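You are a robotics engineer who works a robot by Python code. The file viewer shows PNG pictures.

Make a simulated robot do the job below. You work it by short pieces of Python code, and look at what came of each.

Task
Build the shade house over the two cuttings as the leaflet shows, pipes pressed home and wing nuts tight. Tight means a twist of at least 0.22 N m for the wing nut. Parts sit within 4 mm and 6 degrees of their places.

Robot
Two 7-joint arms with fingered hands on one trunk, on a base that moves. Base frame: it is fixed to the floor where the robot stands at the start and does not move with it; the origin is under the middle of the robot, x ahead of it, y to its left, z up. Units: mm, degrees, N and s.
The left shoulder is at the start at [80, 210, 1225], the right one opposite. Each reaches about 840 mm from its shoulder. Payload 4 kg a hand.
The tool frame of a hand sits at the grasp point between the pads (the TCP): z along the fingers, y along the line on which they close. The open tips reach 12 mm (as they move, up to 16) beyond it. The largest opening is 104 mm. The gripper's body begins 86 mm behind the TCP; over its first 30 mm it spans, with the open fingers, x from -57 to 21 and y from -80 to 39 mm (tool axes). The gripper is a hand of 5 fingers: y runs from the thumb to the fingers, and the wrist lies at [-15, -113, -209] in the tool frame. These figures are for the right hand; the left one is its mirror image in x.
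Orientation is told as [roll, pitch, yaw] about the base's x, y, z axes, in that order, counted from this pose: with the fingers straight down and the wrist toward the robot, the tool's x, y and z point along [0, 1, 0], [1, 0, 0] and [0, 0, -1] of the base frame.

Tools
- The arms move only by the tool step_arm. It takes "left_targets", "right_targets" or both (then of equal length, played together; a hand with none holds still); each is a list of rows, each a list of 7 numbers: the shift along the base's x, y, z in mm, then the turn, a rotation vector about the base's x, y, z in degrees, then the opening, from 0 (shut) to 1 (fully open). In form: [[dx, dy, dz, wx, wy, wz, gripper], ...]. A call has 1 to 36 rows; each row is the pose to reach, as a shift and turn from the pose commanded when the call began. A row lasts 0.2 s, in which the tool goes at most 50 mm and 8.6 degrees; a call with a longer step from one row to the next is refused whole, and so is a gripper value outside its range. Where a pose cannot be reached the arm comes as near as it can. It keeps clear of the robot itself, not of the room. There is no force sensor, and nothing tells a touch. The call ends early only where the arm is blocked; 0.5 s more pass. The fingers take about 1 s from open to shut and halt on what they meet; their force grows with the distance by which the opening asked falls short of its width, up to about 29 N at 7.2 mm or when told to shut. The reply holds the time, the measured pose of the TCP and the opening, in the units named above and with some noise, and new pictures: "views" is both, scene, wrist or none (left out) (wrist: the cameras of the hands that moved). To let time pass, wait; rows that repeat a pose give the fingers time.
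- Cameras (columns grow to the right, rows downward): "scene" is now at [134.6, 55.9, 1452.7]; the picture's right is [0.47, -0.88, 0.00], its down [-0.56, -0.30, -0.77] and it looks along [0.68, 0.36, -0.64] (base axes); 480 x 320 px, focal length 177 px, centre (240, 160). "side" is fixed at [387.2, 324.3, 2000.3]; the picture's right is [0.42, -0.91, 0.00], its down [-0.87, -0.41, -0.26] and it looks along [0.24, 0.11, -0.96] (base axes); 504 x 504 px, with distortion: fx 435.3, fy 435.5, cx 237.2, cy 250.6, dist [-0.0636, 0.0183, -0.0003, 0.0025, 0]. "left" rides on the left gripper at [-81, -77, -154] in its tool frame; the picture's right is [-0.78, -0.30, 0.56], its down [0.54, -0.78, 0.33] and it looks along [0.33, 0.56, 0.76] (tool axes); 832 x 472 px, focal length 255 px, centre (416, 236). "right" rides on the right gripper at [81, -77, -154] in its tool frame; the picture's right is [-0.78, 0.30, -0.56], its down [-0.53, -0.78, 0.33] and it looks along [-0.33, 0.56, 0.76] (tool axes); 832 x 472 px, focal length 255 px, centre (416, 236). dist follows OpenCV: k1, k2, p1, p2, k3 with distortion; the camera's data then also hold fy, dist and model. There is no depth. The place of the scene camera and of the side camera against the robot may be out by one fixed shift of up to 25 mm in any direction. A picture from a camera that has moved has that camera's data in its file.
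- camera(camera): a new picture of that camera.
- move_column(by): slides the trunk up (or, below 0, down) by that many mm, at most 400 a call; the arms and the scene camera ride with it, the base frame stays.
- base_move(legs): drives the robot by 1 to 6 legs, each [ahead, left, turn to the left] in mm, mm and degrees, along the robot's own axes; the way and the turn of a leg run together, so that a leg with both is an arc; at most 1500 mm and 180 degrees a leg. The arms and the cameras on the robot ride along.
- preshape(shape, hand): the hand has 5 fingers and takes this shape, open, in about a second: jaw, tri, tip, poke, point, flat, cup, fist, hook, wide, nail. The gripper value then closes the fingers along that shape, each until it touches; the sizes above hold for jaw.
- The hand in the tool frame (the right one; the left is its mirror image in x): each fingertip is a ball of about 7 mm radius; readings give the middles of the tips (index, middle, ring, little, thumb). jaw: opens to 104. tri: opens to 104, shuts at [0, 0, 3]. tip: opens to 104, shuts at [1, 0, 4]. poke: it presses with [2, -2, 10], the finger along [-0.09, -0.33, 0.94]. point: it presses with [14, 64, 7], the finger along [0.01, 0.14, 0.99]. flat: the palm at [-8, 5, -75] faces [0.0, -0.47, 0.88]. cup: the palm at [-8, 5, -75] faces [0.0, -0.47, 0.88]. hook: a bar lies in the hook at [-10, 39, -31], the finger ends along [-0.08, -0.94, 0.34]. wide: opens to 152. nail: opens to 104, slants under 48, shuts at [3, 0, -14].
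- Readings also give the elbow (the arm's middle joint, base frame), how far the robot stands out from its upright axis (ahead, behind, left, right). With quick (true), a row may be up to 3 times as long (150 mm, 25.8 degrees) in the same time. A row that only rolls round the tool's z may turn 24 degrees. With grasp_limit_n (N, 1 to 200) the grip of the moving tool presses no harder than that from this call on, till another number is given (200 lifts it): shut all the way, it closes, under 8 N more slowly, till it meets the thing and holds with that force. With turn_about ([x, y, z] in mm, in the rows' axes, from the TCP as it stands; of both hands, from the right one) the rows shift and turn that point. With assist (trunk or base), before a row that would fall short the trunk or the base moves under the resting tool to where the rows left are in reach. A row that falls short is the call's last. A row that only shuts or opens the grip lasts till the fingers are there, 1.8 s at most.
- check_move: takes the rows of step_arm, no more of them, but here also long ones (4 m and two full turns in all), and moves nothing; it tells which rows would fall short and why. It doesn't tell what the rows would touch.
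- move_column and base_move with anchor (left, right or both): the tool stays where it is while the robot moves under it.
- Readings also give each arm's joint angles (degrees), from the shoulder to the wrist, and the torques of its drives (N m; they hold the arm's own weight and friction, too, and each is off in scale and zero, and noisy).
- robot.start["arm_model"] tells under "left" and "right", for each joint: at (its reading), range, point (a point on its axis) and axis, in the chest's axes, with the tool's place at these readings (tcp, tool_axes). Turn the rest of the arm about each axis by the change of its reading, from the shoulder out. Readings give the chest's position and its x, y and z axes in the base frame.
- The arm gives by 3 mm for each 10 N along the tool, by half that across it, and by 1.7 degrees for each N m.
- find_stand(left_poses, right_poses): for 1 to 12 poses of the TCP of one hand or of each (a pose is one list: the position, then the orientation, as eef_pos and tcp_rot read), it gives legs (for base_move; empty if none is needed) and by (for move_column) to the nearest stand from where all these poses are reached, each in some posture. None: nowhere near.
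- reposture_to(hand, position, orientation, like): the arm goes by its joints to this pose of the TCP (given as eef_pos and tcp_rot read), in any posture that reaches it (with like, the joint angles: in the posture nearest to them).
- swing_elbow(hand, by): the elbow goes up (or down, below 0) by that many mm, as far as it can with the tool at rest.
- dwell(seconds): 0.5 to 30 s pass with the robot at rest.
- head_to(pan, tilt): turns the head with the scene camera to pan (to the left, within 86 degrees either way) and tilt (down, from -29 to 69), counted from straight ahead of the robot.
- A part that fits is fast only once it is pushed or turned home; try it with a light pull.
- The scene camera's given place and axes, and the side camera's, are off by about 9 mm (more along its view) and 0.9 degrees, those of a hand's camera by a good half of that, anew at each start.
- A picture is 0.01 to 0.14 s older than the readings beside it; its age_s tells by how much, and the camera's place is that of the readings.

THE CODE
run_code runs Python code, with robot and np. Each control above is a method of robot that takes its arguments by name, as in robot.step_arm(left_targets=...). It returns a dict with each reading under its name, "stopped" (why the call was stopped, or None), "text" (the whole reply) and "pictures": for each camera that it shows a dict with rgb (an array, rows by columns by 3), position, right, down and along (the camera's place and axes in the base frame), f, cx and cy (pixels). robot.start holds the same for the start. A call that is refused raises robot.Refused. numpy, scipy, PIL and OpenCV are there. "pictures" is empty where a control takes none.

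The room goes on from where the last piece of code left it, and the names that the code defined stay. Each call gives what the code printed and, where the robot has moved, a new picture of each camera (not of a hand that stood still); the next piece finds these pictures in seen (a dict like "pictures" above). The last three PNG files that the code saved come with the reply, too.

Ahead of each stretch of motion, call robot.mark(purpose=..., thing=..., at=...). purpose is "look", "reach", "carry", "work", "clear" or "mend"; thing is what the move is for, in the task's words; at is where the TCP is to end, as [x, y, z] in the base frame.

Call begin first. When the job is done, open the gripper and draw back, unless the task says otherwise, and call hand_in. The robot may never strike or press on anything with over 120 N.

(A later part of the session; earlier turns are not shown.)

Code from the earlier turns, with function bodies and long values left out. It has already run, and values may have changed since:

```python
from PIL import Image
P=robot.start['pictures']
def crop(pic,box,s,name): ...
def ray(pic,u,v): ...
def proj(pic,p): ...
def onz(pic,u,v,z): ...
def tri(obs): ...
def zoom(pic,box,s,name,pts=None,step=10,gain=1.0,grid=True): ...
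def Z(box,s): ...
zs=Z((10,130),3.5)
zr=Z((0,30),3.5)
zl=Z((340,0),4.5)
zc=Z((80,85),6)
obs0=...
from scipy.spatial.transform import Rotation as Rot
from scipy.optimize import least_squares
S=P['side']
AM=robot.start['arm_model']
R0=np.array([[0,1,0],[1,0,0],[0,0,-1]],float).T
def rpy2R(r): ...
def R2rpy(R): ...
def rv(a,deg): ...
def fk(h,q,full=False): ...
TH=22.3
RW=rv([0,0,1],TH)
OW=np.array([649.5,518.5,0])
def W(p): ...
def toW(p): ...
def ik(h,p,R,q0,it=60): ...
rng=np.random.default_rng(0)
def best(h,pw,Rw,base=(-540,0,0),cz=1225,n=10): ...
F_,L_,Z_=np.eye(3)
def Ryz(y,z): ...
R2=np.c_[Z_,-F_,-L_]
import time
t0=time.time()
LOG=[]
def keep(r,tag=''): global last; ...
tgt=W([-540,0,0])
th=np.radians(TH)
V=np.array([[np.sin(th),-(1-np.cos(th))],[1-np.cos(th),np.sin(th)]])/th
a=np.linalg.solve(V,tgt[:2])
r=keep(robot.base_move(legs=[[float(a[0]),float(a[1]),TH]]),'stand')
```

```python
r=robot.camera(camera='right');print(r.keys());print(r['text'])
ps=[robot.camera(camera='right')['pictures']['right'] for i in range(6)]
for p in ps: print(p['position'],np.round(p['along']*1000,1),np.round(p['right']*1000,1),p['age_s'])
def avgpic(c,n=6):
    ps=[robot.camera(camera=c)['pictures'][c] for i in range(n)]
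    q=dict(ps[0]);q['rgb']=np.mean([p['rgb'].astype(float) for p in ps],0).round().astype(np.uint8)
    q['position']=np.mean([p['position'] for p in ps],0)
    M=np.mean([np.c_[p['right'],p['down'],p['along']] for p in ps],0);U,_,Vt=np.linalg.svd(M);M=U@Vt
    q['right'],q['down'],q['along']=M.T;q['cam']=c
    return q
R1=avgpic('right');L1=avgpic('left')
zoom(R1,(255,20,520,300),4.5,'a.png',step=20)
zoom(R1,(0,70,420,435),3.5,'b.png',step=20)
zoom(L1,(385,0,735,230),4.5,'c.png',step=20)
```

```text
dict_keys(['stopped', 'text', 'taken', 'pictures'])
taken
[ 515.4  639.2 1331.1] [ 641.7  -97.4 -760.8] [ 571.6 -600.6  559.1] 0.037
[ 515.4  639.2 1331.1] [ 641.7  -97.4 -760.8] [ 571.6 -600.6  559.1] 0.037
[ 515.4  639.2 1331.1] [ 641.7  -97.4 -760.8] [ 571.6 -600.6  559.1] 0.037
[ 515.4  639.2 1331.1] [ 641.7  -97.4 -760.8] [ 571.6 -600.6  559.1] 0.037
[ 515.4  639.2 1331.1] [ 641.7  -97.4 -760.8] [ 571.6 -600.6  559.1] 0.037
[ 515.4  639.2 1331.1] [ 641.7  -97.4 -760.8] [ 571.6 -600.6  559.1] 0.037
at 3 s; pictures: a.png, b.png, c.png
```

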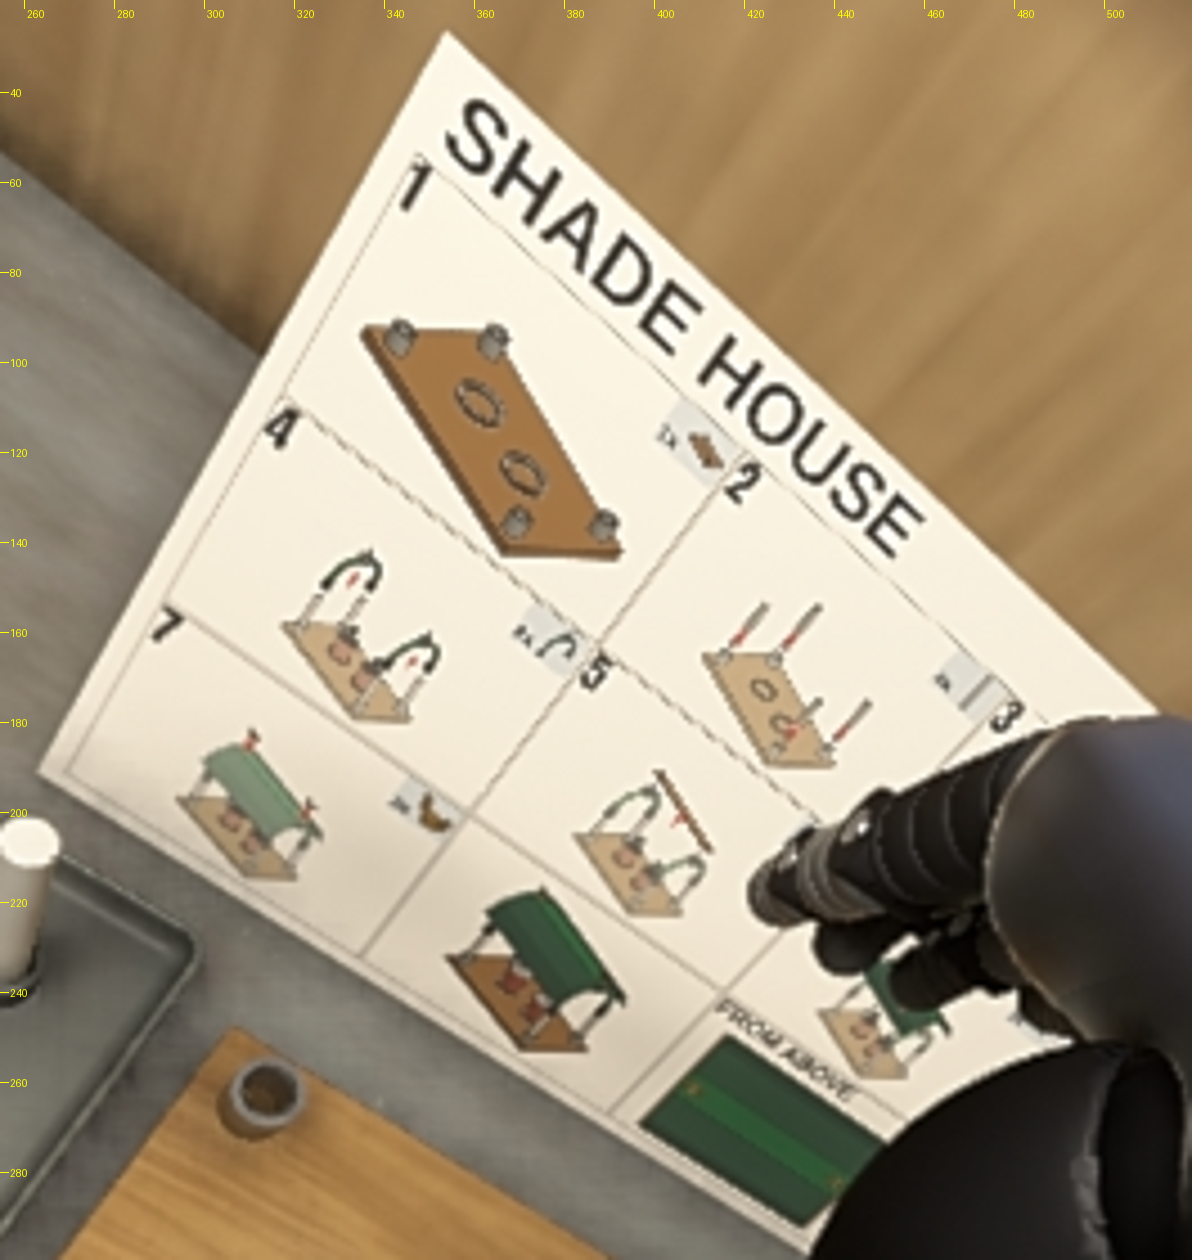

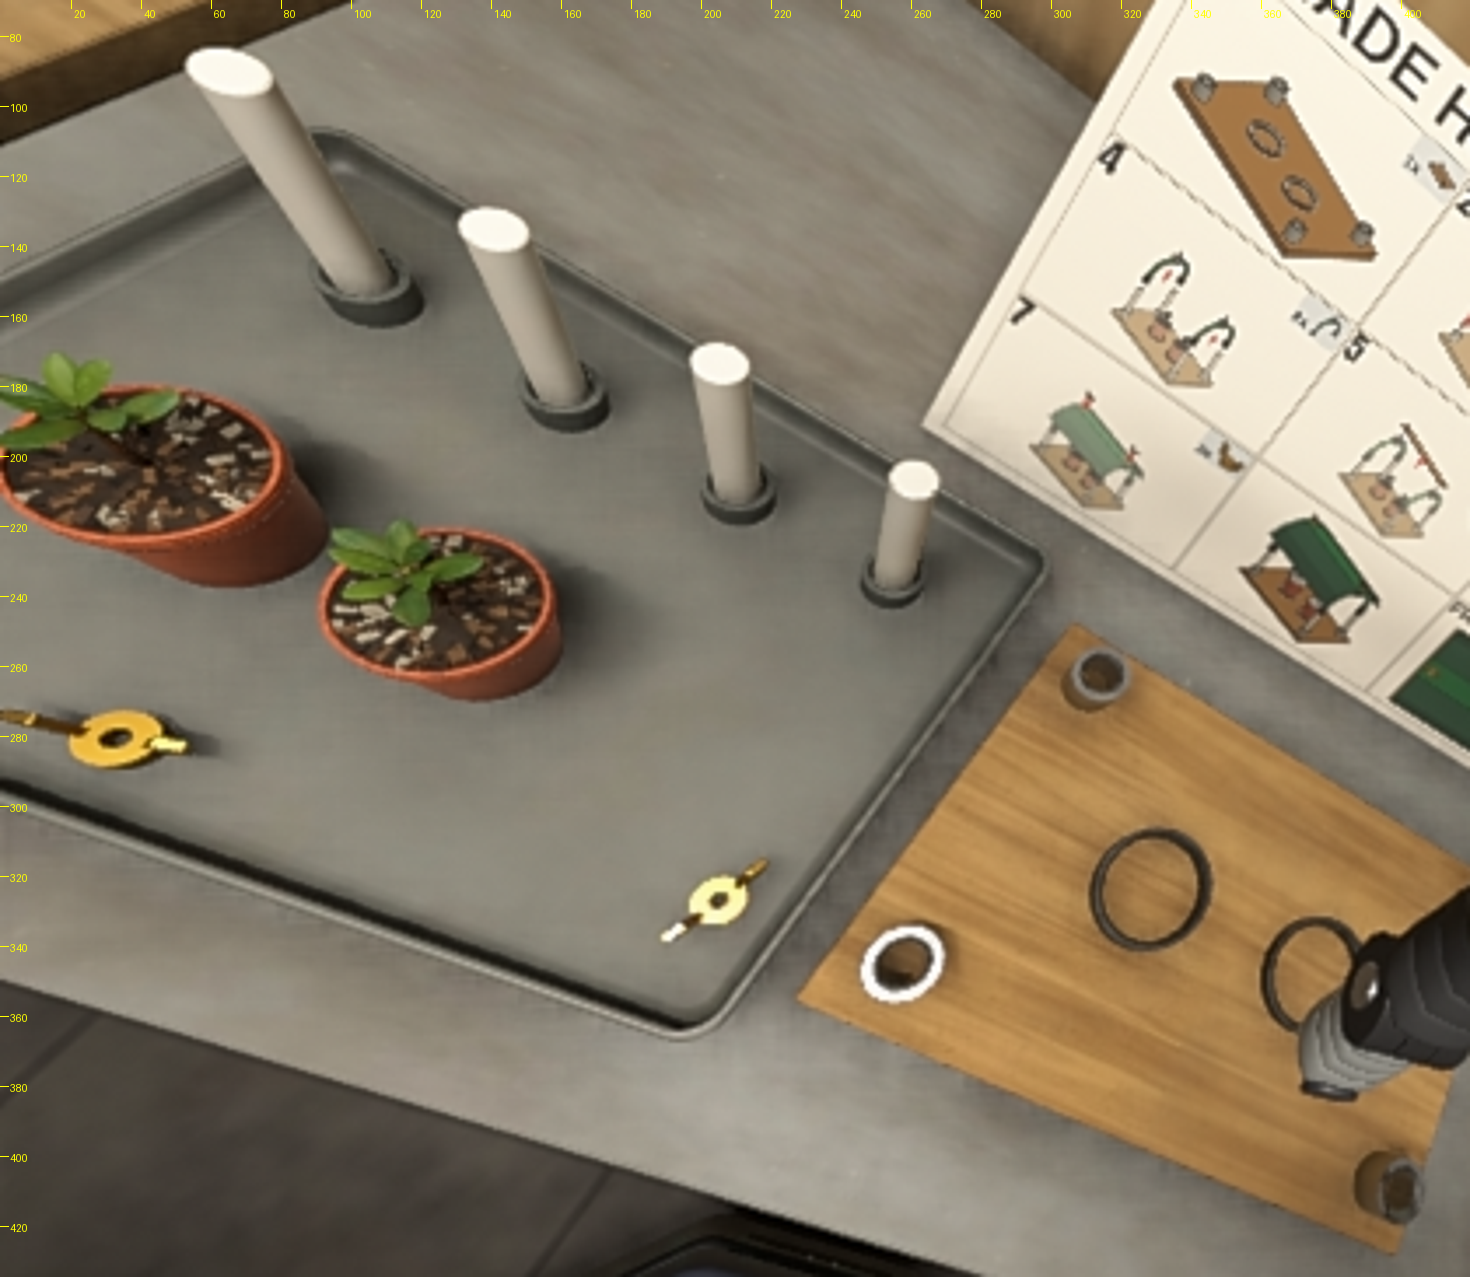

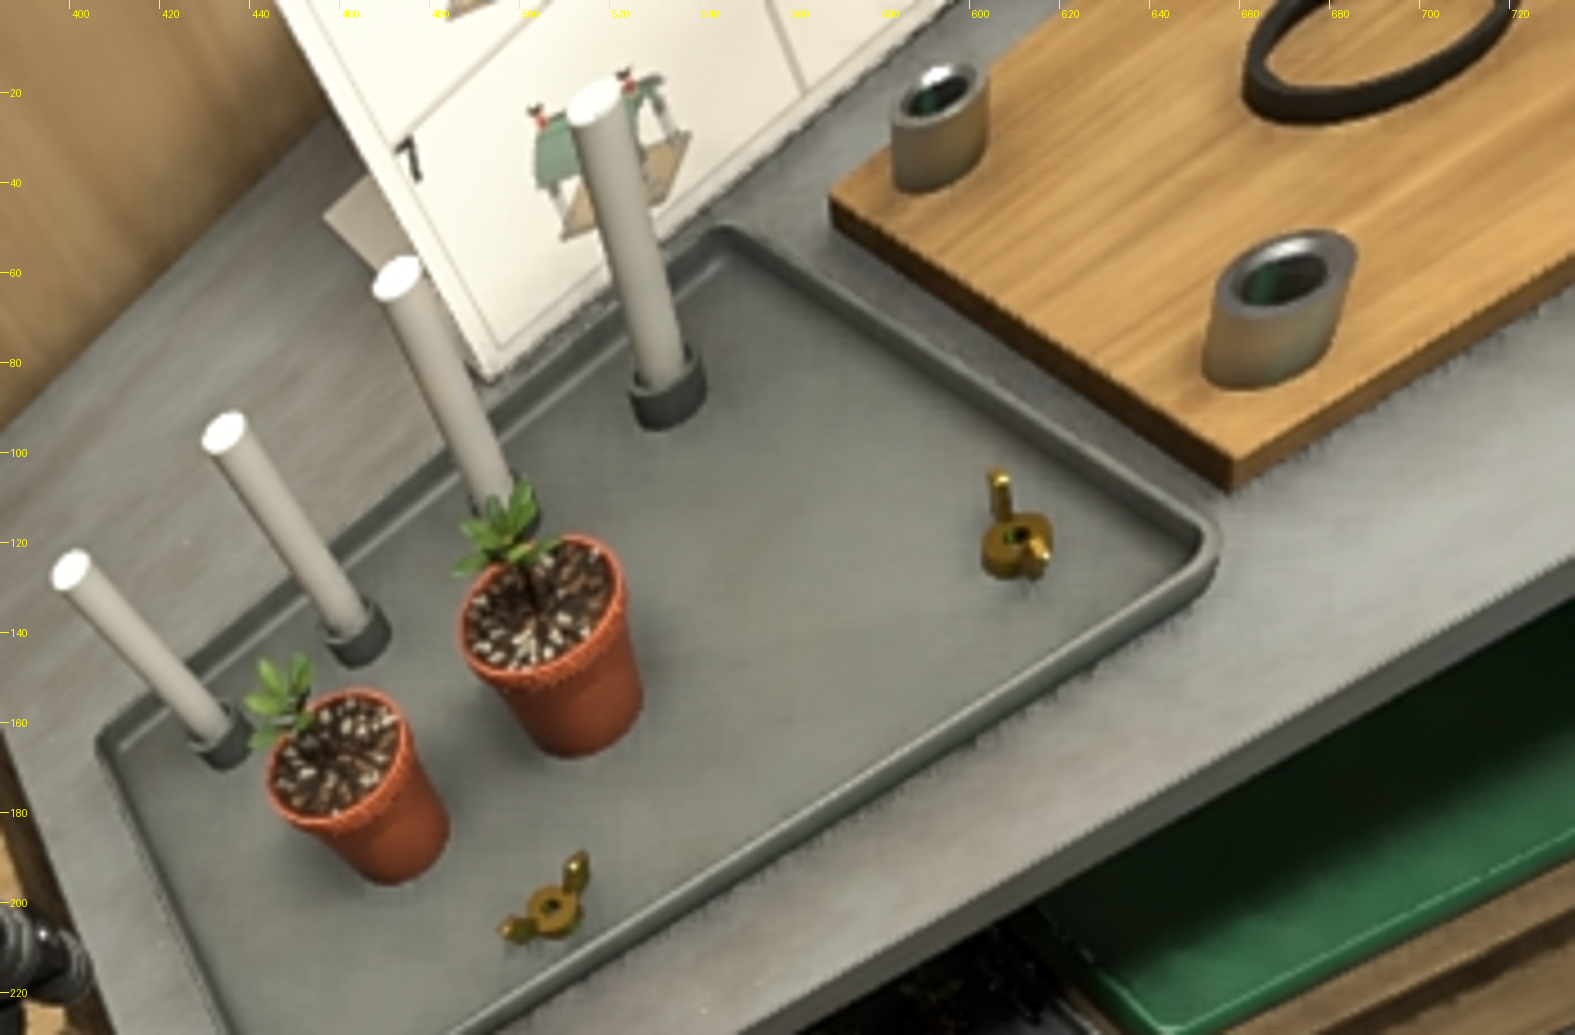

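```python
CAL={c:np.zeros(6) for c in('left','right','side','scene')}   # shift (mm) and turn (deg) in the camera's own axes
def camW(pic,cal=None,nz=None):
    c=CAL[pic['cam']] if cal is None else cal
    if nz is not None: c=c+nz
    M=np.c_[pic['right'],pic['down'],pic['along']];U,_,Vt=np.linalg.svd(M);M=U@Vt
    o=np.array(pic['position'])+M@c[:3];M=M@Rot.from_rotvec(np.radians(c[3:])).as_matrix()
    q=dict(pic);q['position']=toW(o);M=RW.T@M;q['right'],q['down'],q['along']=M.T
    q['cx']=pic['cx']-.5;q['cy']=pic['cy']-.5
    return q
r1=Z((0,70),3.5);l1=Z((385,0),4.5)
PICS=dict(side=P['side'],scene=P['scene'],right=P['right'],left=P['left'],R1=R1,L1=L1)
ob={k:dict(v) for k,v in obs0.items()}
def add(n,**k): ob.setdefault(n,{}).update(k)
add('p1',R1=r1(230,71),L1=l1(71,570));add('p2',R1=r1(494,229),L1=l1(224,433));add('p3',R1=r1(720,363),L1=l1(397,278));add('p4',R1=r1(914,480),L1=l1(593,102))
add('sBL',R1=r1(1101,671),L1=l1(937,94));add('sFL',R1=r1(903,964),L1=l1(1285,273));add('sFR',R1=r1(1400,1190))
add('bBL',R1=r1(1077,622),L1=l1(829,194),side=zs(539,281));add('bFL',R1=r1(797,998),L1=l1(1234,461),side=zs(510,510));add('bFR',R1=r1(1395,1253))
add('n1',R1=r1(116,738),L1=l1(551,907),side=zs(243,497));add('n2',R1=r1(719,900),L1=l1(1018,535),side=zs(455,482))
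add('rL',R1=r1(1152,888))
add('lfBL',R1=r1(921,426),L1=l1(488,379),side=zs(411,217))
add('lfTL',R1=Z((255,20),4.5)(447,29),side=Z((100,85),7)(63,54),left=Z((180,0),5)(55,830),scene=zc(523,47))
add('lfTR',side=Z((100,85),7)(1281,104),left=Z((180,0),5)(578,5),scene=zc(977,60))
add('lfBR',side=zs(920,241),left=zl(305,473),right=zr(809,199),scene=zc(965,396))
names=list(ob);cams=['left','right','side','scene'];pk=list(PICS)
X0=np.array([tri([(camW(PICS[c]),*uv) for c,uv in ob[n].items()])[0] for n in names])
def res(x):
    cal=dict(zip(cams,x[:24].reshape(4,6)));nz=dict(zip(pk,x[24:24+6*len(pk)].reshape(-1,6)));X=x[24+6*len(pk):].reshape(-1,3)
    C={k:camW(p,cal[p['cam']],nz[k]) for k,p in PICS.items()}
    r=[(proj(C[c],X[i])-uv)/0.35 for i,n in enumerate(names) for c,uv in ob[n].items()]
    for c in cams: r.append(cal[c]/(np.array([3,3,3,.3,.3,.3]) if c in('left','right') else np.array([15,15,15,.6,.6,.6])))
    for k in pk: r.append(nz[k]/np.array([.7,.7,.7,.07,.07,.07]))
    return np.concatenate(r)
s=least_squares(res,np.r_[np.zeros(24+6*len(pk)),X0.ravel()],loss='soft_l1',f_scale=2)
np.set_printoptions(precision=2)
print(np.sqrt(np.mean(s.fun**2)));print(s.x[:24].reshape(4,6));print(s.x[24:24+6*len(pk)].reshape(-1,6))
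print(np.sqrt(np.diag(np.linalg.inv(s.jac.T@s.jac)))[:24].reshape(4,6))
PT=dict(zip(names,s.x[24+6*len(pk):].reshape(-1,3)))
for n in names: print(n,PT[n])
for c,v in zip(cams,s.x[:24].reshape(4,6)): CAL[c]=v.copy()
print(np.std(ps[0]['rgb'].astype(float)-ps[1]['rgb']))
```

```text
0.462776633681676
[[  2.52   1.6    1.79  -0.25   0.07   0.05]
 [  2.51   1.06  -1.44   0.31   0.04  -0.28]
 [  3.56  -2.19 -22.16   0.01  -0.23  -0.38]
 [  4.37 -13.01  -0.8   -0.28  -0.34   0.18]]
[[ 0.01 -0.   -0.04  0.   -0.   -0.  ]
 [ 0.01 -0.03 -0.   -0.   -0.    0.  ]
 [-0.06  0.36  0.03 -0.03  0.02 -0.  ]
 [-0.3   0.21 -0.09 -0.01 -0.03  0.01]
 [ 0.18 -0.3  -0.11  0.05 -0.02 -0.01]
 [ 0.44 -0.12  0.18 -0.    0.04 -0.  ]]
[[2.18 2.27 2.26 0.22 0.16 0.15]
 [2.57 2.38 2.36 0.19 0.2  0.13]
 [4.58 6.06 3.61 0.3  0.21 0.16]
 [4.68 5.74 3.17 0.36 0.27 0.17]]
sBL [ 77.74 125.72 893.85]
sBR [  67.94 -125.41  897.99]
sFL [-63.8  129.62 894.93]
sFR [ -71.03 -120.62  896.53]
rL [  4.17  50.63 877.22]
rR [ -0.18 -45.56 879.53]
bFR [ -95.88 -145.34  868.25]
bBR [  92.81 -150.5   868.25]
rh1 [  58.54 -279.88  881.38]
rh2 [  59.2  -530.99  883.17]
oh1 [ 191.09 -284.    930.63]
oh2 [ 181.95 -532.91  934.89]
p1 [ 76.83 438.24 975.57]
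p2 [ 76.95 368.07 975.79]
p3 [ 77.31 297.8  976.  ]
p4 [ 77.19 227.52 976.38]
bBL [103.87 147.94 866.19]
bFL [-86.83 154.37 866.51]
n1 [-87.69 366.99 863.84]
n2 [-66.81 198.84 865.57]
lfBL [157.27 264.73 856.77]
lfTL [ 306.33  265.25 1119.77]
lfTR [ 306.19 -157.02 1119.33]
lfBR [ 157.18 -157.17  856.4 ]
1.2853587788629308
at 3 s; pictures: none, as the robot has not moved
```

```python
from scipy.ndimage import map_coordinates, gaussian_filter
def unit(v): v=np.array(v,float);return v/np.linalg.norm(v)
def perp(n):
    n=unit(n);a=F_-n*(n@F_) if abs(n[0])<.9 else L_-n*(n@L_);a=unit(a);return a,np.cross(n,a)
def circ(c,r,n=Z_,N=32,cam=None,part=None,span=85):
    a,b=perp(n)
    if part is None: t=np.linspace(0,2*np.pi,N,endpoint=False)
    else:
        d=cam['position']-c;t=np.arctan2(d@b,d@a)+(0 if part=='near' else np.pi)+np.radians(np.linspace(-span,span,N))
    return np.array(c)+r*(np.outer(np.cos(t),a)+np.outer(np.sin(t),b)),np.outer(-np.sin(t),a)+np.outer(np.cos(t),b)
def seg(a,b,N=16,m=0.06):
    a=np.array(a,float);b=np.array(b,float);t=np.linspace(m,1-m,N);return a+np.outer(t,b-a),np.tile(unit(b-a),(N,1))
def cyl(a,b,r,cam,N=12,r2=None,sides=(1,-1),m=0.06):
    a=np.array(a,float);b=np.array(b,float);n=unit(b-a);d=cam['position']-a;d=d-n*(d@n);D=np.linalg.norm(d);e=d/D;f=np.cross(n,e)
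    r2=r if r2 is None else r2
    c=np.clip((r+(r2-r)*((cam['position']-a)@n)/np.linalg.norm(b-a))/D,-1,1);s=np.sqrt(1-c*c)
    return cat([seg(a+r*(c*e+k*s*f),b+r2*(c*e+k*s*f),N,m) for k in sides])
def cat(L): return np.concatenate([l[0] for l in L]),np.concatenate([l[1] for l in L])
def find(cam,pts,tan,w,thr=4):
    if 'f32' not in cam: cam['f32']=gaussian_filter(cam['rgb'].astype(np.float32),(.5,.5,0))
    im=cam['f32'];u=proj(cam,pts);t=proj(cam,pts+.2*tan)-u;t/=np.linalg.norm(t,axis=1)[:,None]+1e-9;n=np.c_[-t[:,1],t[:,0]]
    s=np.arange(-w-1,w+1.01,.25);G=0
    for k in(-.7,0,.7):
        q=u[:,None]+n[:,None]*s[None,:,None]+k*t[:,None]
        G=G+np.stack([map_coordinates(im[...,c],[q[...,1],q[...,0]],order=1,mode='nearest') for c in range(3)],-1)/3
    g=np.linalg.norm(G[:,4:]-G[:,:-4],axis=2)/1.7;ss=s[2:-2]
    loc=(g[:,1:-1]>=g[:,:-2])&(g[:,1:-1]>=g[:,2:]);sc=np.where(loc,np.sqrt(g[:,1:-1])*np.exp(-.5*(ss[1:-1]/(w*.8))**2),0)
    i=sc.argmax(1)+1;j=np.arange(len(i));g0=g[j,i]
    off=np.zeros(len(i))
    for a in j:
        lo=max(i[a]-3,0);hi=min(i[a]+4,len(ss));ww=np.maximum(g[a,lo:hi]-.6*g0[a],0);off[a]=(ww@ss[lo:hi])/(ww.sum()+1e-9)
    ok=(sc.max(1)>0)&(g0>thr)&(u[:,0]>2)&(u[:,0]<im.shape[1]-3)&(u[:,1]>2)&(u[:,1]<im.shape[0]-3)&(((pts-cam['position'])@cam['along'])>20)
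    if 'mask' in cam:
        ui=np.clip(u.round().astype(int),0,[im.shape[1]-1,im.shape[0]-1]);ok&=~cam['mask'][ui[:,1],ui[:,0]]
    return u+n*off[:,None],n,ok
def efit(model,x0,cams,ws=(3,2,1.5,1.2),sig=None,thr=4,verbose=True):
    x=np.array(x0,float);x00=x.copy()
    for w in ws:
        D=[find(c,*model(x,c),w,thr) for c in cams]
        def f(x):
            r=[(((proj(c,model(x,c)[0])-e)*n).sum(1))[ok]/.3 for c,(e,n,ok) in zip(cams,D)]
            if sig is not None: r.append((x-x00)/sig)
            return np.concatenate(r)
        s=least_squares(f,x,loss='cauchy',f_scale=max(1,w*.8),x_scale=1.0);x=s.x
    if verbose: print('fit',x,'med px %.2f n=%d'%(np.median(np.abs(s.fun))*.3,len(s.fun)))
    return x
def view(cam,pts,s=None,pad=12,name=None,gain=1.0,size=700,box=None):
    u=proj(cam,pts);H,Wd=cam['rgb'].shape[:2]
    if box is None: box=(max(0,u[:,0].min()-pad),max(0,u[:,1].min()-pad),min(Wd,u[:,0].max()+pad),min(H,u[:,1].max()+pad))
    s=s or min(14,size/max(box[2]-box[0],box[3]-box[1]))
    return zoom(cam,box,s,name,pts=u,gain=gain,step=10 if s>4 else 20)
def sheet(ims,name,cols=2):
    rows=[ims[i:i+cols] for i in range(0,len(ims),cols)]
    im=Image.new('RGB',(max(sum(i.width+4 for i in r) for r in rows),sum(max(i.height for i in r)+4 for r in rows)));y=0
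    for r in rows:
        x=0
        for i in r: im.paste(i,(x,y));x+=i.width+4
        y+=max(i.height for i in r)+4
    im.save(name)
cR,cL=camW(R1),camW(L1)
def m_pipe0(x,c):
    t=np.array(x[:3]);b=np.array([x[0],x[1],x[4]])
    return cat([circ(t,x[3]),cyl(t,b+[0,0,15],x[3],c),circ(b,x[5],cam=c,part='near',N=12,span=70),circ(np.r_[b[:2],x[6]],x[5],cam=c,part='near',N=12,span=70)])
ims=[]
for n in('p4','p2'):
    x=efit(m_pipe0,np.r_[PT[n],9,856,14,868],[cR,cL]);ims+=[view(c,m_pipe0(x,c)[0],size=500) for c in(cR,cL)]
sheet(ims,'a.png')
def m_sock(x,c):
    t=np.array(x[:3]);b=np.array([x[0],x[1],x[5]])
    return cat([circ(t,x[3]),circ(t,x[4]),cyl(t,b,x[3],c,N=6),circ(b,x[3],cam=c,part='near',N=12,span=70)])
ims=[]
for n in('sFL','sBL'):
    x=efit(m_sock,np.r_[PT[n],14,10,867],[cR,cL],ws=(2,1.5,1.2));ims+=[view(c,m_sock(x,c)[0],size=500) for c in(cR,cL)]
sheet(ims,'b.png')
def m_pot(x,c):
    t=np.array(x[:3]);b=np.array([x[0],x[1],x[5]])
    return cat([circ(t,x[3]),cyl(t-[0,0,10],b,x[3]-3,c,r2=x[4],N=6),circ(b,x[4],cam=c,part='near',N=16,span=60)])
ims=[]
for a,b in[((437,605),(541,607)),((140,462),(338,755))]:
    p=tri([(cR,*r1(*a)),(cL,*l1(*b))])[0];x=efit(m_pot,np.r_[p,30,22,856],[cR,cL]);ims+=[view(c,m_pot(x,c)[0],size=500) for c in(cR,cL)]
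sheet(ims,'c.png')
print('plant',tri([(cR,*r1(402,521)),(cL,*l1(523,478))]),tri([(cR,*r1(405,575)),(cL,*l1(508,545))]))
```

```text
fit [ 78.45 227.27 975.78   7.94 857.35  13.85 857.35] med px 0.28 n=158
fit [ 77.03 367.85 975.29   7.78 859.11  14.66 876.05] med px 0.40 n=154
fit [-63.88 129.47 894.6   13.87  10.02 869.92] med px 0.30 n=166
fit [ 76.97 124.86 894.13  13.56   9.76 869.68] med px 0.27 n=169
fit [-20.07 318.98 915.28  26.27  21.2  857.8 ] med px 0.24 n=119
fit [-20.   397.82 914.9   26.23  21.37 857.71] med px 0.33 n=113
plant (array([-17.5 , 314.28, 968.2 ]), [7.2, 7.2]) (array([-21.84, 319.24, 946.98]), [1.1, 1.1])
at 3 s; pictures: a.png, b.png, c.png
```

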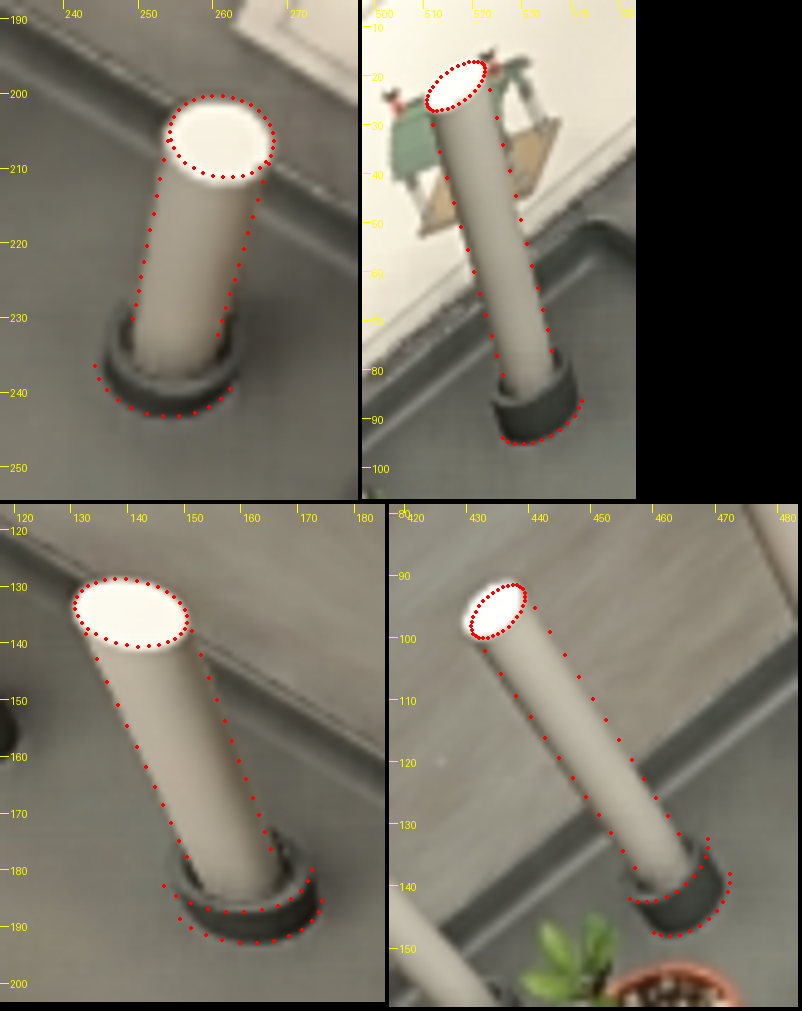

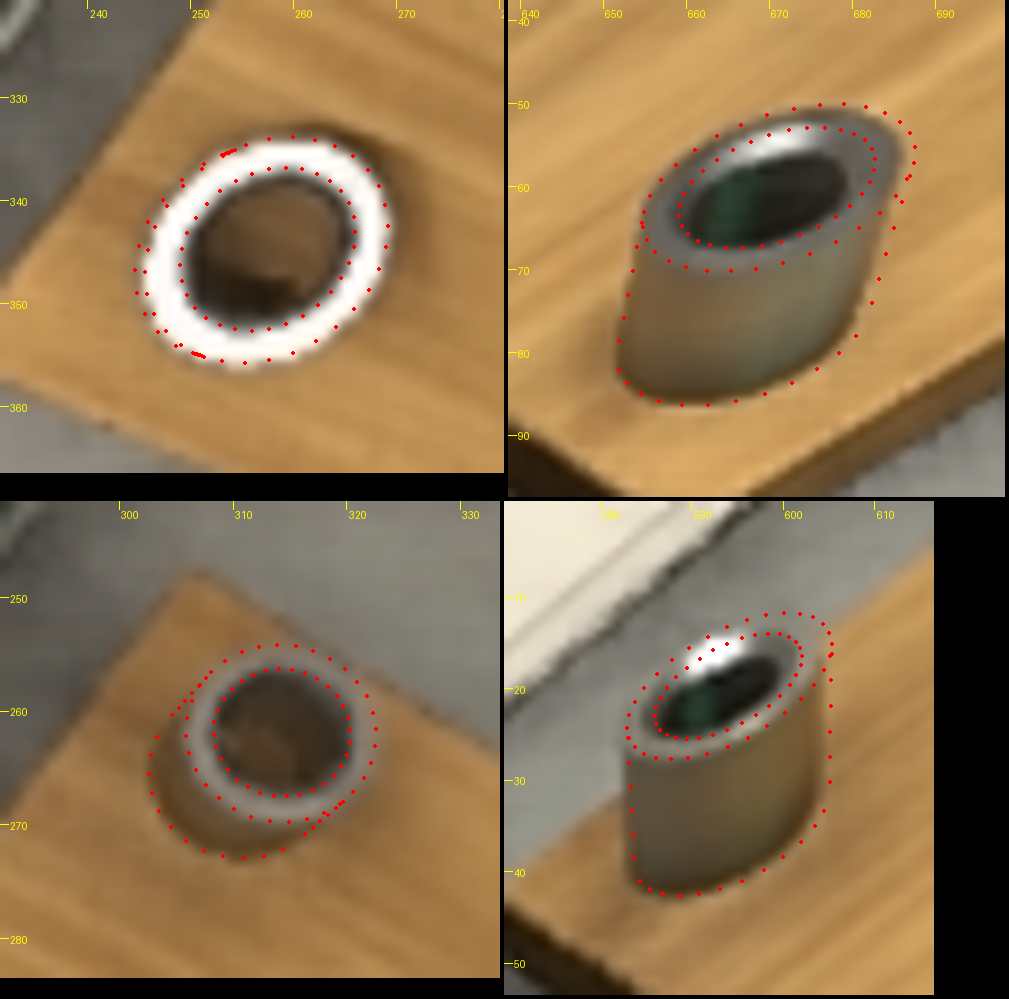

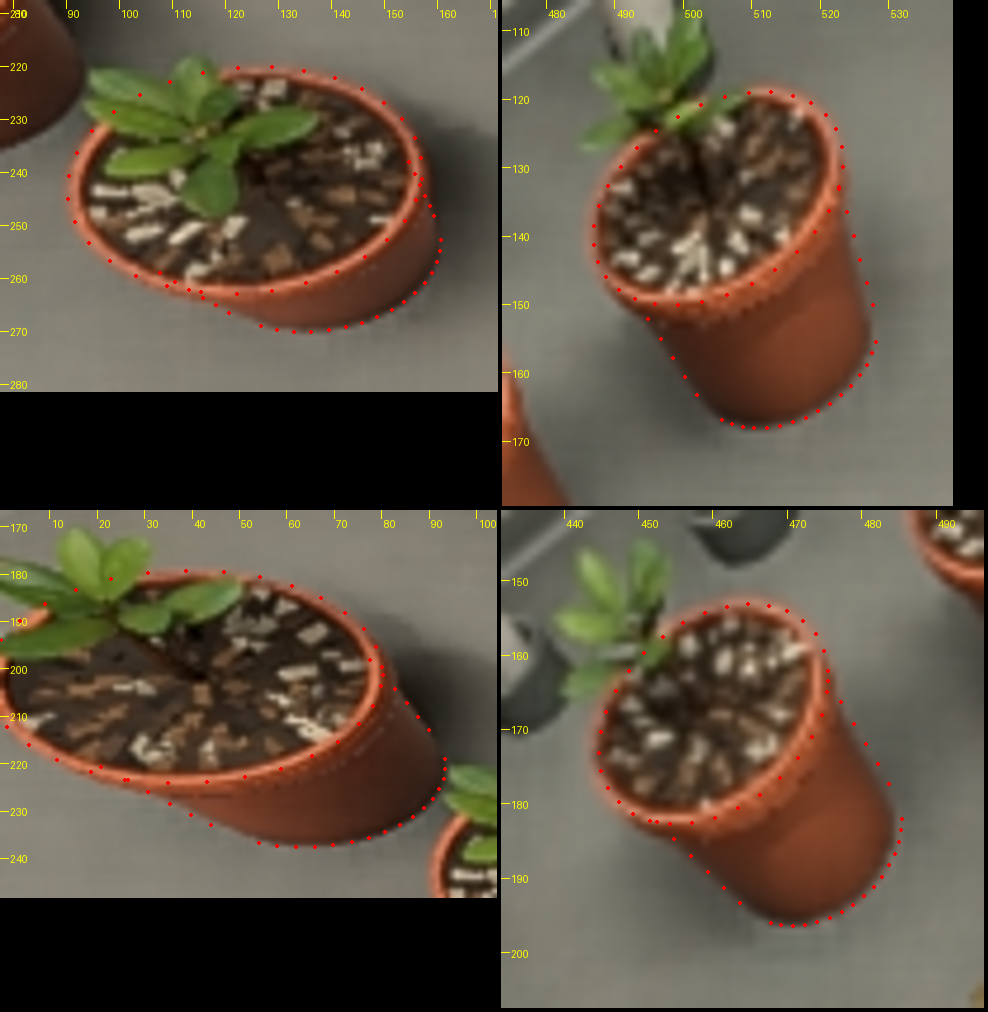

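```python
from scipy.interpolate import PchipInterpolator
def meas(h,r=None):
    r=r or last
    return toW(r[h+'_eef_pos']),RW.T@rpy2R(r[h+'_tcp_rot'])
CMD={h:[*meas(h),1.0] for h in('left','right')}
for h in CMD: CMD[h][1]=rpy2R([0,0,0.2])
def path(h,wps,v=40.,w=7.0,n=None,start=None):
    """wps: (pos or None, R or None, grip or None) in bench axes; a smooth path through them, eased at both ends"""
    p,R,g=start or CMD[h];Ps=[p];Rs=[R];Gs=[g]
    for wp in wps:
        wp=list(wp)+[None]*(3-len(wp))
        Ps.append(Ps[-1] if wp[0] is None else np.array(wp[0],float));Rs.append(Rs[-1] if wp[1] is None else wp[1]);Gs.append(Gs[-1] if wp[2] is None else wp[2])
    rvs=[Rot.from_matrix(Q@R.T).as_rotvec() for Q in Rs]
    d=[max(np.linalg.norm(Ps[i+1]-Ps[i])/v,np.degrees(Rot.from_matrix(Rs[i+1]@Rs[i].T).magnitude())/w,1e-3) for i in range(len(wps))]
    s=np.r_[0,np.cumsum(d)];f=PchipInterpolator(s,np.c_[np.array(Ps),np.array(rvs),Gs])
    N=n or max(1,int(np.ceil(s[-1]+(1.5 if s[-1]>2 else 0))))
    while True:
        vel=np.minimum(1,np.minimum(np.arange(1,N+1)/2.,np.arange(N,0,-1)/2.5)) if N>2 else np.ones(N)
        Y=f(np.cumsum(vel)/vel.sum()*s[-1]);out=[(y[:3],Rot.from_rotvec(y[3:6]).as_matrix()@R,float(np.clip(y[6],0,1))) for y in Y]
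        A=[(p,R,g)]+out
        if all(np.linalg.norm(A[i+1][0]-A[i][0])<49 and np.degrees(Rot.from_matrix(A[i+1][1]@A[i][1].T).magnitude())<8.4 for i in range(N)): return out
        N+=1
def rows(h,poses):
    p,R,_=CMD[h]
    return [[*map(float,RW@(q-p)),*map(float,np.degrees(RW@Rot.from_matrix(Q@R.T).as_rotvec())),float(g)] for q,Q,g in poses]
def mk(left,right):
    D={h:list(x) for h,x in(('left',left),('right',right)) if x};N=max(map(len,D.values()))
    for h in D: D[h]+=[D[h][-1]]*(N-len(D[h]))
    return D
def chk(left=None,right=None):
    D=mk(left,right);r=robot.check_move(**{h+'_targets':rows(h,x) for h,x in D.items()});print(r['text']);return r
def status(hs=('left','right')):
    for h in hs:
        p,R=meas(h);print(h,'at',p,'off',p-CMD[h][0],'rot off',np.degrees(Rot.from_matrix(R@CMD[h][1].T).as_rotvec()),'open',last[h+'_opening'],'q',np.round(last[h+'_joint angles']).astype(int).tolist())
def go(left=None,right=None,tag='',quiet=False,**kw):
    D=mk(left,right);kw.setdefault('views','wrist')
    r=keep(robot.step_arm(**{h+'_targets':rows(h,x) for h,x in D.items()},**kw),tag)
    for h in D: CMD[h]=list(D[h][-1])
    if r['stopped']: print('STOPPED',r['stopped'],r['text'])
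    if not quiet: status(D)
    return r
def mark(purpose,thing,at): robot.mark(purpose=purpose,thing=thing,at=W(at).round().tolist())
def snap(c,n=3,tag=''):
    q=avgpic(c,n);q['tag']=tag;q['rd']={k:v for k,v in last.items() if k not in('pictures','text','arm_model')};LOG.append(q);return q
MOUNT={}
for h in('left','right'):
    o=[];Ms=[]
    for p in LOG:
        if p['cam']==h:
            t,R=meas(h,p['rd']);c=camW(p,np.zeros(6));o.append(R.T@(c['position']-t));Ms.append(R.T@np.c_[c['right'],c['down'],c['along']])
    U,_,Vt=np.linalg.svd(np.mean(Ms,0));MOUNT[h]=(np.array([-81. if h=='left' else 81.,-77,-154]),U@Vt);print(o,MOUNT[h])
def camAt(h,p,R):
    o,M=MOUNT[h];c=CAL[h];o=o+M@c[:3];M=R@M@Rot.from_rotvec(np.radians(c[3:])).as_matrix()
    return dict(position=p+R@o,right=M[:,0],down=M[:,1],along=M[:,2],f=255.,cx=415.5,cy=235.5)
SK=np.array([PT[k] for k in('sFL','sBL','sFR','sBR')])
for yaw in (20,35,50):
    print(yaw,proj(camAt('right',np.array([-130,-400,1060.]),rpy2R([0,0,yaw])),np.r_[SK,SK+[0,0,95]]).round().tolist())
DOWN=rpy2R([0,0,0])
pl=path('left',[([40,260,1045],DOWN,.7),([77.5,225,1000],DOWN,.5)])
pr=path('right',[([-130,-400,1060],rpy2R([0,0,40]),.6)])
print(len(pl),len(pr));chk(pl,pr)
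```

```text
[array([ -82.57,  -75.9 , -153.06])] (array([ -81.,  -77., -154.]), array([[-0.78,  0.54,  0.33],
       [-0.3 , -0.78,  0.55],
       [ 0.56,  0.33,  0.76]]))
[array([  79.93,  -76.6 , -154.24])] (array([  81.,  -77., -154.]), array([[-0.78, -0.53, -0.33],
       [ 0.3 , -0.78,  0.56],
       [-0.56,  0.33,  0.76]]))
20 [[77.0, -73.0], [210.0, -48.0], [226.0, 108.0], [317.0, 91.0], [27.0, -211.0], [206.0, -140.0], [225.0, 37.0], [336.0, 35.0]]
35 [[220.0, -31.0], [311.0, -2.0], [288.0, 112.0], [369.0, 113.0], [218.0, -119.0], [326.0, -64.0], [303.0, 53.0], [395.0, 68.0]]
50 [[315.0, 11.0], [382.0, 42.0], [339.0, 125.0], [410.0, 139.0], [331.0, -50.0], [405.0, -3.0], [363.0, 77.0], [441.0, 104.0]]
12 15
every row is in reach
left fingertips at the last pose, as now bent (base frame): [[691.0, 772.0, 998.0], [686.0, 788.0, 997.0], [680.0, 804.0, 1001.0], [672.0, 817.0, 1020.0], [581.0, 733.0, 999.0]]
right fingertips at the last pose, as now bent (base frame): [[701.0, 152.0, 1057.0], [717.0, 145.0, 1056.0], [732.0, 137.0, 1060.0], [744.0, 129.0, 1079.0], [652.0, 46.0, 1058.0]]
at 3 s; pictures: scene, side
```

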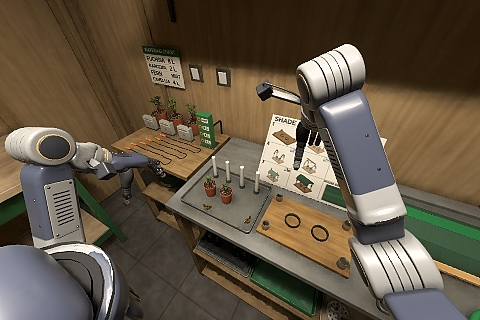

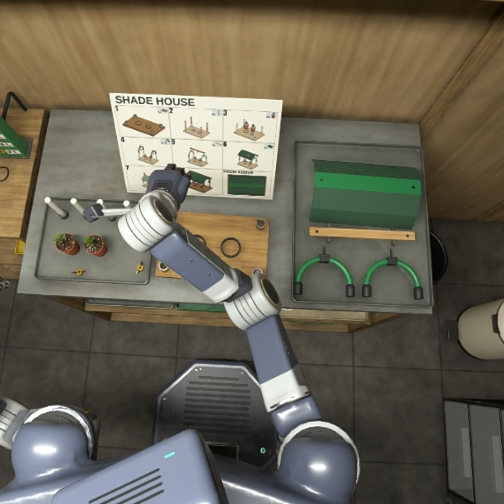

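```python
for p,rp in [([-110,-340,1060],[0,-20,30]),([-110,-340,1060],[0,-20,40]),([-90,-330,1060],[0,-25,35]),([-70,-330,1070],[0,-15,40])]:
    c=camAt('right',np.array(p,float),rpy2R(rp));print(p,rp,c['position'].round(),proj(c,np.r_[SK,SK+[0,0,95]]).round().astype(int).tolist(),best('right',p,rpy2R(rp)))
```

```text
[-110, -340, 1060] [0, -20, 30] [-259. -335. 1180.] [[151, 63], [252, 89], [243, 196], [327, 188], [157, -8], [268, 40], [266, 139], [354, 146]] (12, array([  63.,   35.,  -18.,  111.,   67., -103.,  -34.]), array([-396., -352.,  967.]))
[-110, -340, 1060] [0, -20, 40] [-258. -361. 1180.] [[220, 85], [299, 110], [274, 198], [352, 200], [234, 28], [318, 69], [300, 147], [380, 162]] (20, array([ 78.,  44., -39., 104.,  84., -95., -39.]), array([-433., -407.,  997.]))
[-90, -330, 1060] [0, -25, 35] [-247. -344. 1169.] [[163, 90], [259, 117], [237, 216], [325, 211], [176, 26], [278, 73], [264, 158], [354, 170]] (16, array([ 61.,  34., -18., 106.,  72., -99., -40.]), array([-393., -349.,  966.]))
[-70, -330, 1070] [0, -15, 40] [-209. -344. 1201.] [[200, 69], [291, 96], [253, 198], [342, 196], [208, 4], [308, 50], [273, 145], [370, 157]] (28, array([ 75.,  56., -48.,  98.,  85., -87., -33.]), array([-413., -448., 1045.]))
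at 3 s; pictures: none, as the robot has not moved
```

```python
mark('reach','pipe',[77.5,225,1000])
r=keep(robot.preshape(shape='tri',hand='left'));print(r['left_fingertips'],r['left_opening'])
pl=path('left',[([30,265,1040],DOWN,.7),([77.5,225,1000],DOWN,.5)],n=14)
pr=path('right',[([-70,-350,1050],rpy2R([0,-18,40]),1.0)])
print(len(pl),len(pr))
r=go(pl,pr,tag='above p4');print(r['text'])
```

```text
[[-8.3, 58.5, 2.7], [9.4, 58.6, 4.4], [25.0, -7.4, -53.0], [36.5, -9.2, -55.6], [0.1, -58.7, 1.9]] 101.8
14 13
left at [ 77.75 225.68 999.3 ] off [ 0.25  0.68 -0.7 ] rot off [-0.1 -0.   0.2] open 51.2 q [39, 63, -58, 82, 39, -81, 26]
right at [ -71.22 -350.49 1049.7 ] off [-1.22 -0.49 -0.3 ] rot off [-0.06  0.21 -0.07] open 104.0 q [53, 40, -11, 97, 67, -106, -44]
time: 7.8
left_eef_pos: [635.8, 756.8, 999.3]
left_tcp_rot: [-0.1, 0.0, 22.5]
left_opening: 51.2
left_shape: tri
left_fingertips: [[-7.6, 32.6, 3.5], [8.9, 33.6, 3.5], [24.8, -6.8, -55.2], [35.1, -8.2, -61.5], [-0.7, -34.1, 3.0]]
left_joint angles: [38.8, 62.8, -58.0, 82.3, 39.0, -80.7, 25.9]
left_joint torques: [0.68, 13.45, 3.76, 3.99, -0.39, 0.49, 0.22]
left_elbow: [255.9, 769.1, 1079.8]
right_eef_pos: [716.6, 167.2, 1049.7]
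right_tcp_rot: [0.1, -17.8, 62.2]
right_opening: 104.0
right_shape: jaw
right_fingertips: [[6.1, 58.3, 2.5], [-10.6, 59.1, 4.2], [-28.0, 58.2, -0.1], [-42.3, 56.7, -18.4], [-0.6, -58.7, 1.6]]
right_joint angles: [52.9, 40.3, -11.3, 97.1, 66.6, -106.2, -44.4]
right_joint torques: [-0.22, 12.17, 0.79, 3.69, 0.78, 0.9, -0.21]
right_elbow: [457.8, 51.7, 985.1]
left joints allow a turn about the tool's z of: [100.0, -120.0]
right joints allow a turn about the tool's z of: [90.0, -150.0]
trunk travel left (down, up): [-600.0, 240.0]
robot x, y, heading: [155.5, 309.1, 22.4]
stands out: [687.0, 270.0, 463.0, 524.0]
chest position: [155.5, 307.5, 1225.3]
chest axes: [[0.9236, 0.3834, -0.0026], [-0.3834, 0.9236, 0.0002], [0.0025, 0.0008, 1.0]]
head pan, tilt: [27.8, 39.4]
at 8 s; pictures: scene, right, left, side
```

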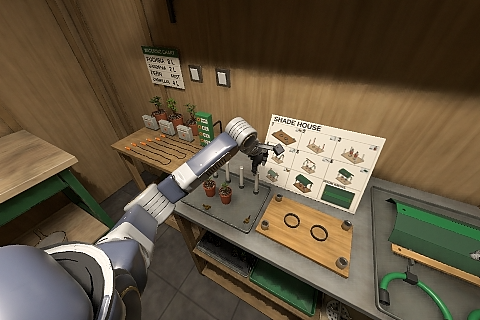

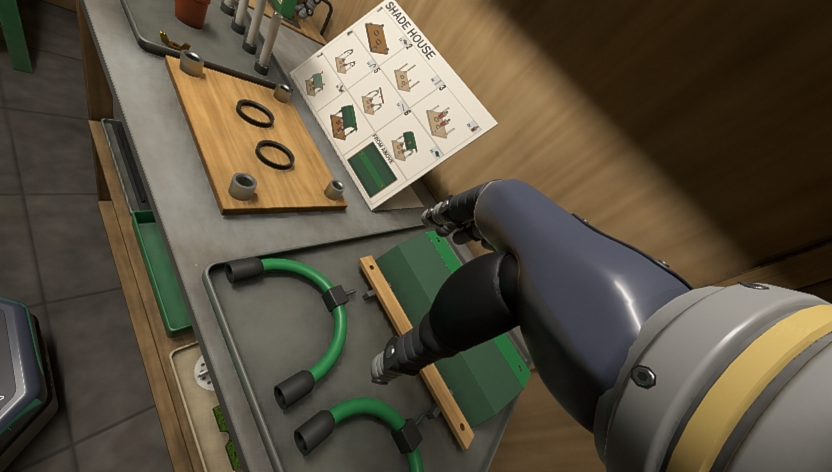

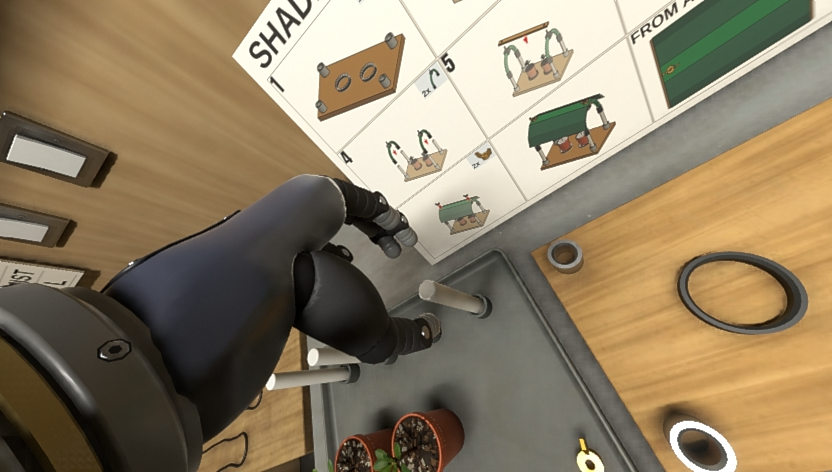

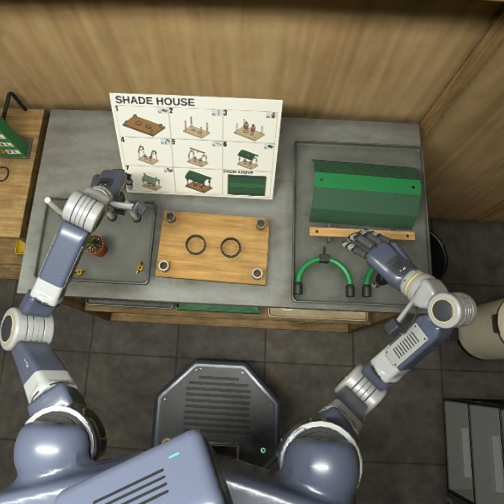

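```python
L2=snap('left',4);R2p=snap('right',4)
cL=camW(L2);cR=camW(R2p)
t,R=meas('left');tips=np.array(last['left_fingertips'])@R.T+t
allp=np.array(list(PT.values()))
zoom(cL,(340,170,640,350),5,'a.png',pts=proj(cL,np.r_[allp,tips]),step=20)
zoom(cR,(140,0,510,290),4,'b.png',pts=proj(cR,allp),step=20)
zoom(cL,(300,10,640,250),4.5,'c.png',step=20)
```

```text
at 8 s; pictures: a.png, b.png, c.png
```

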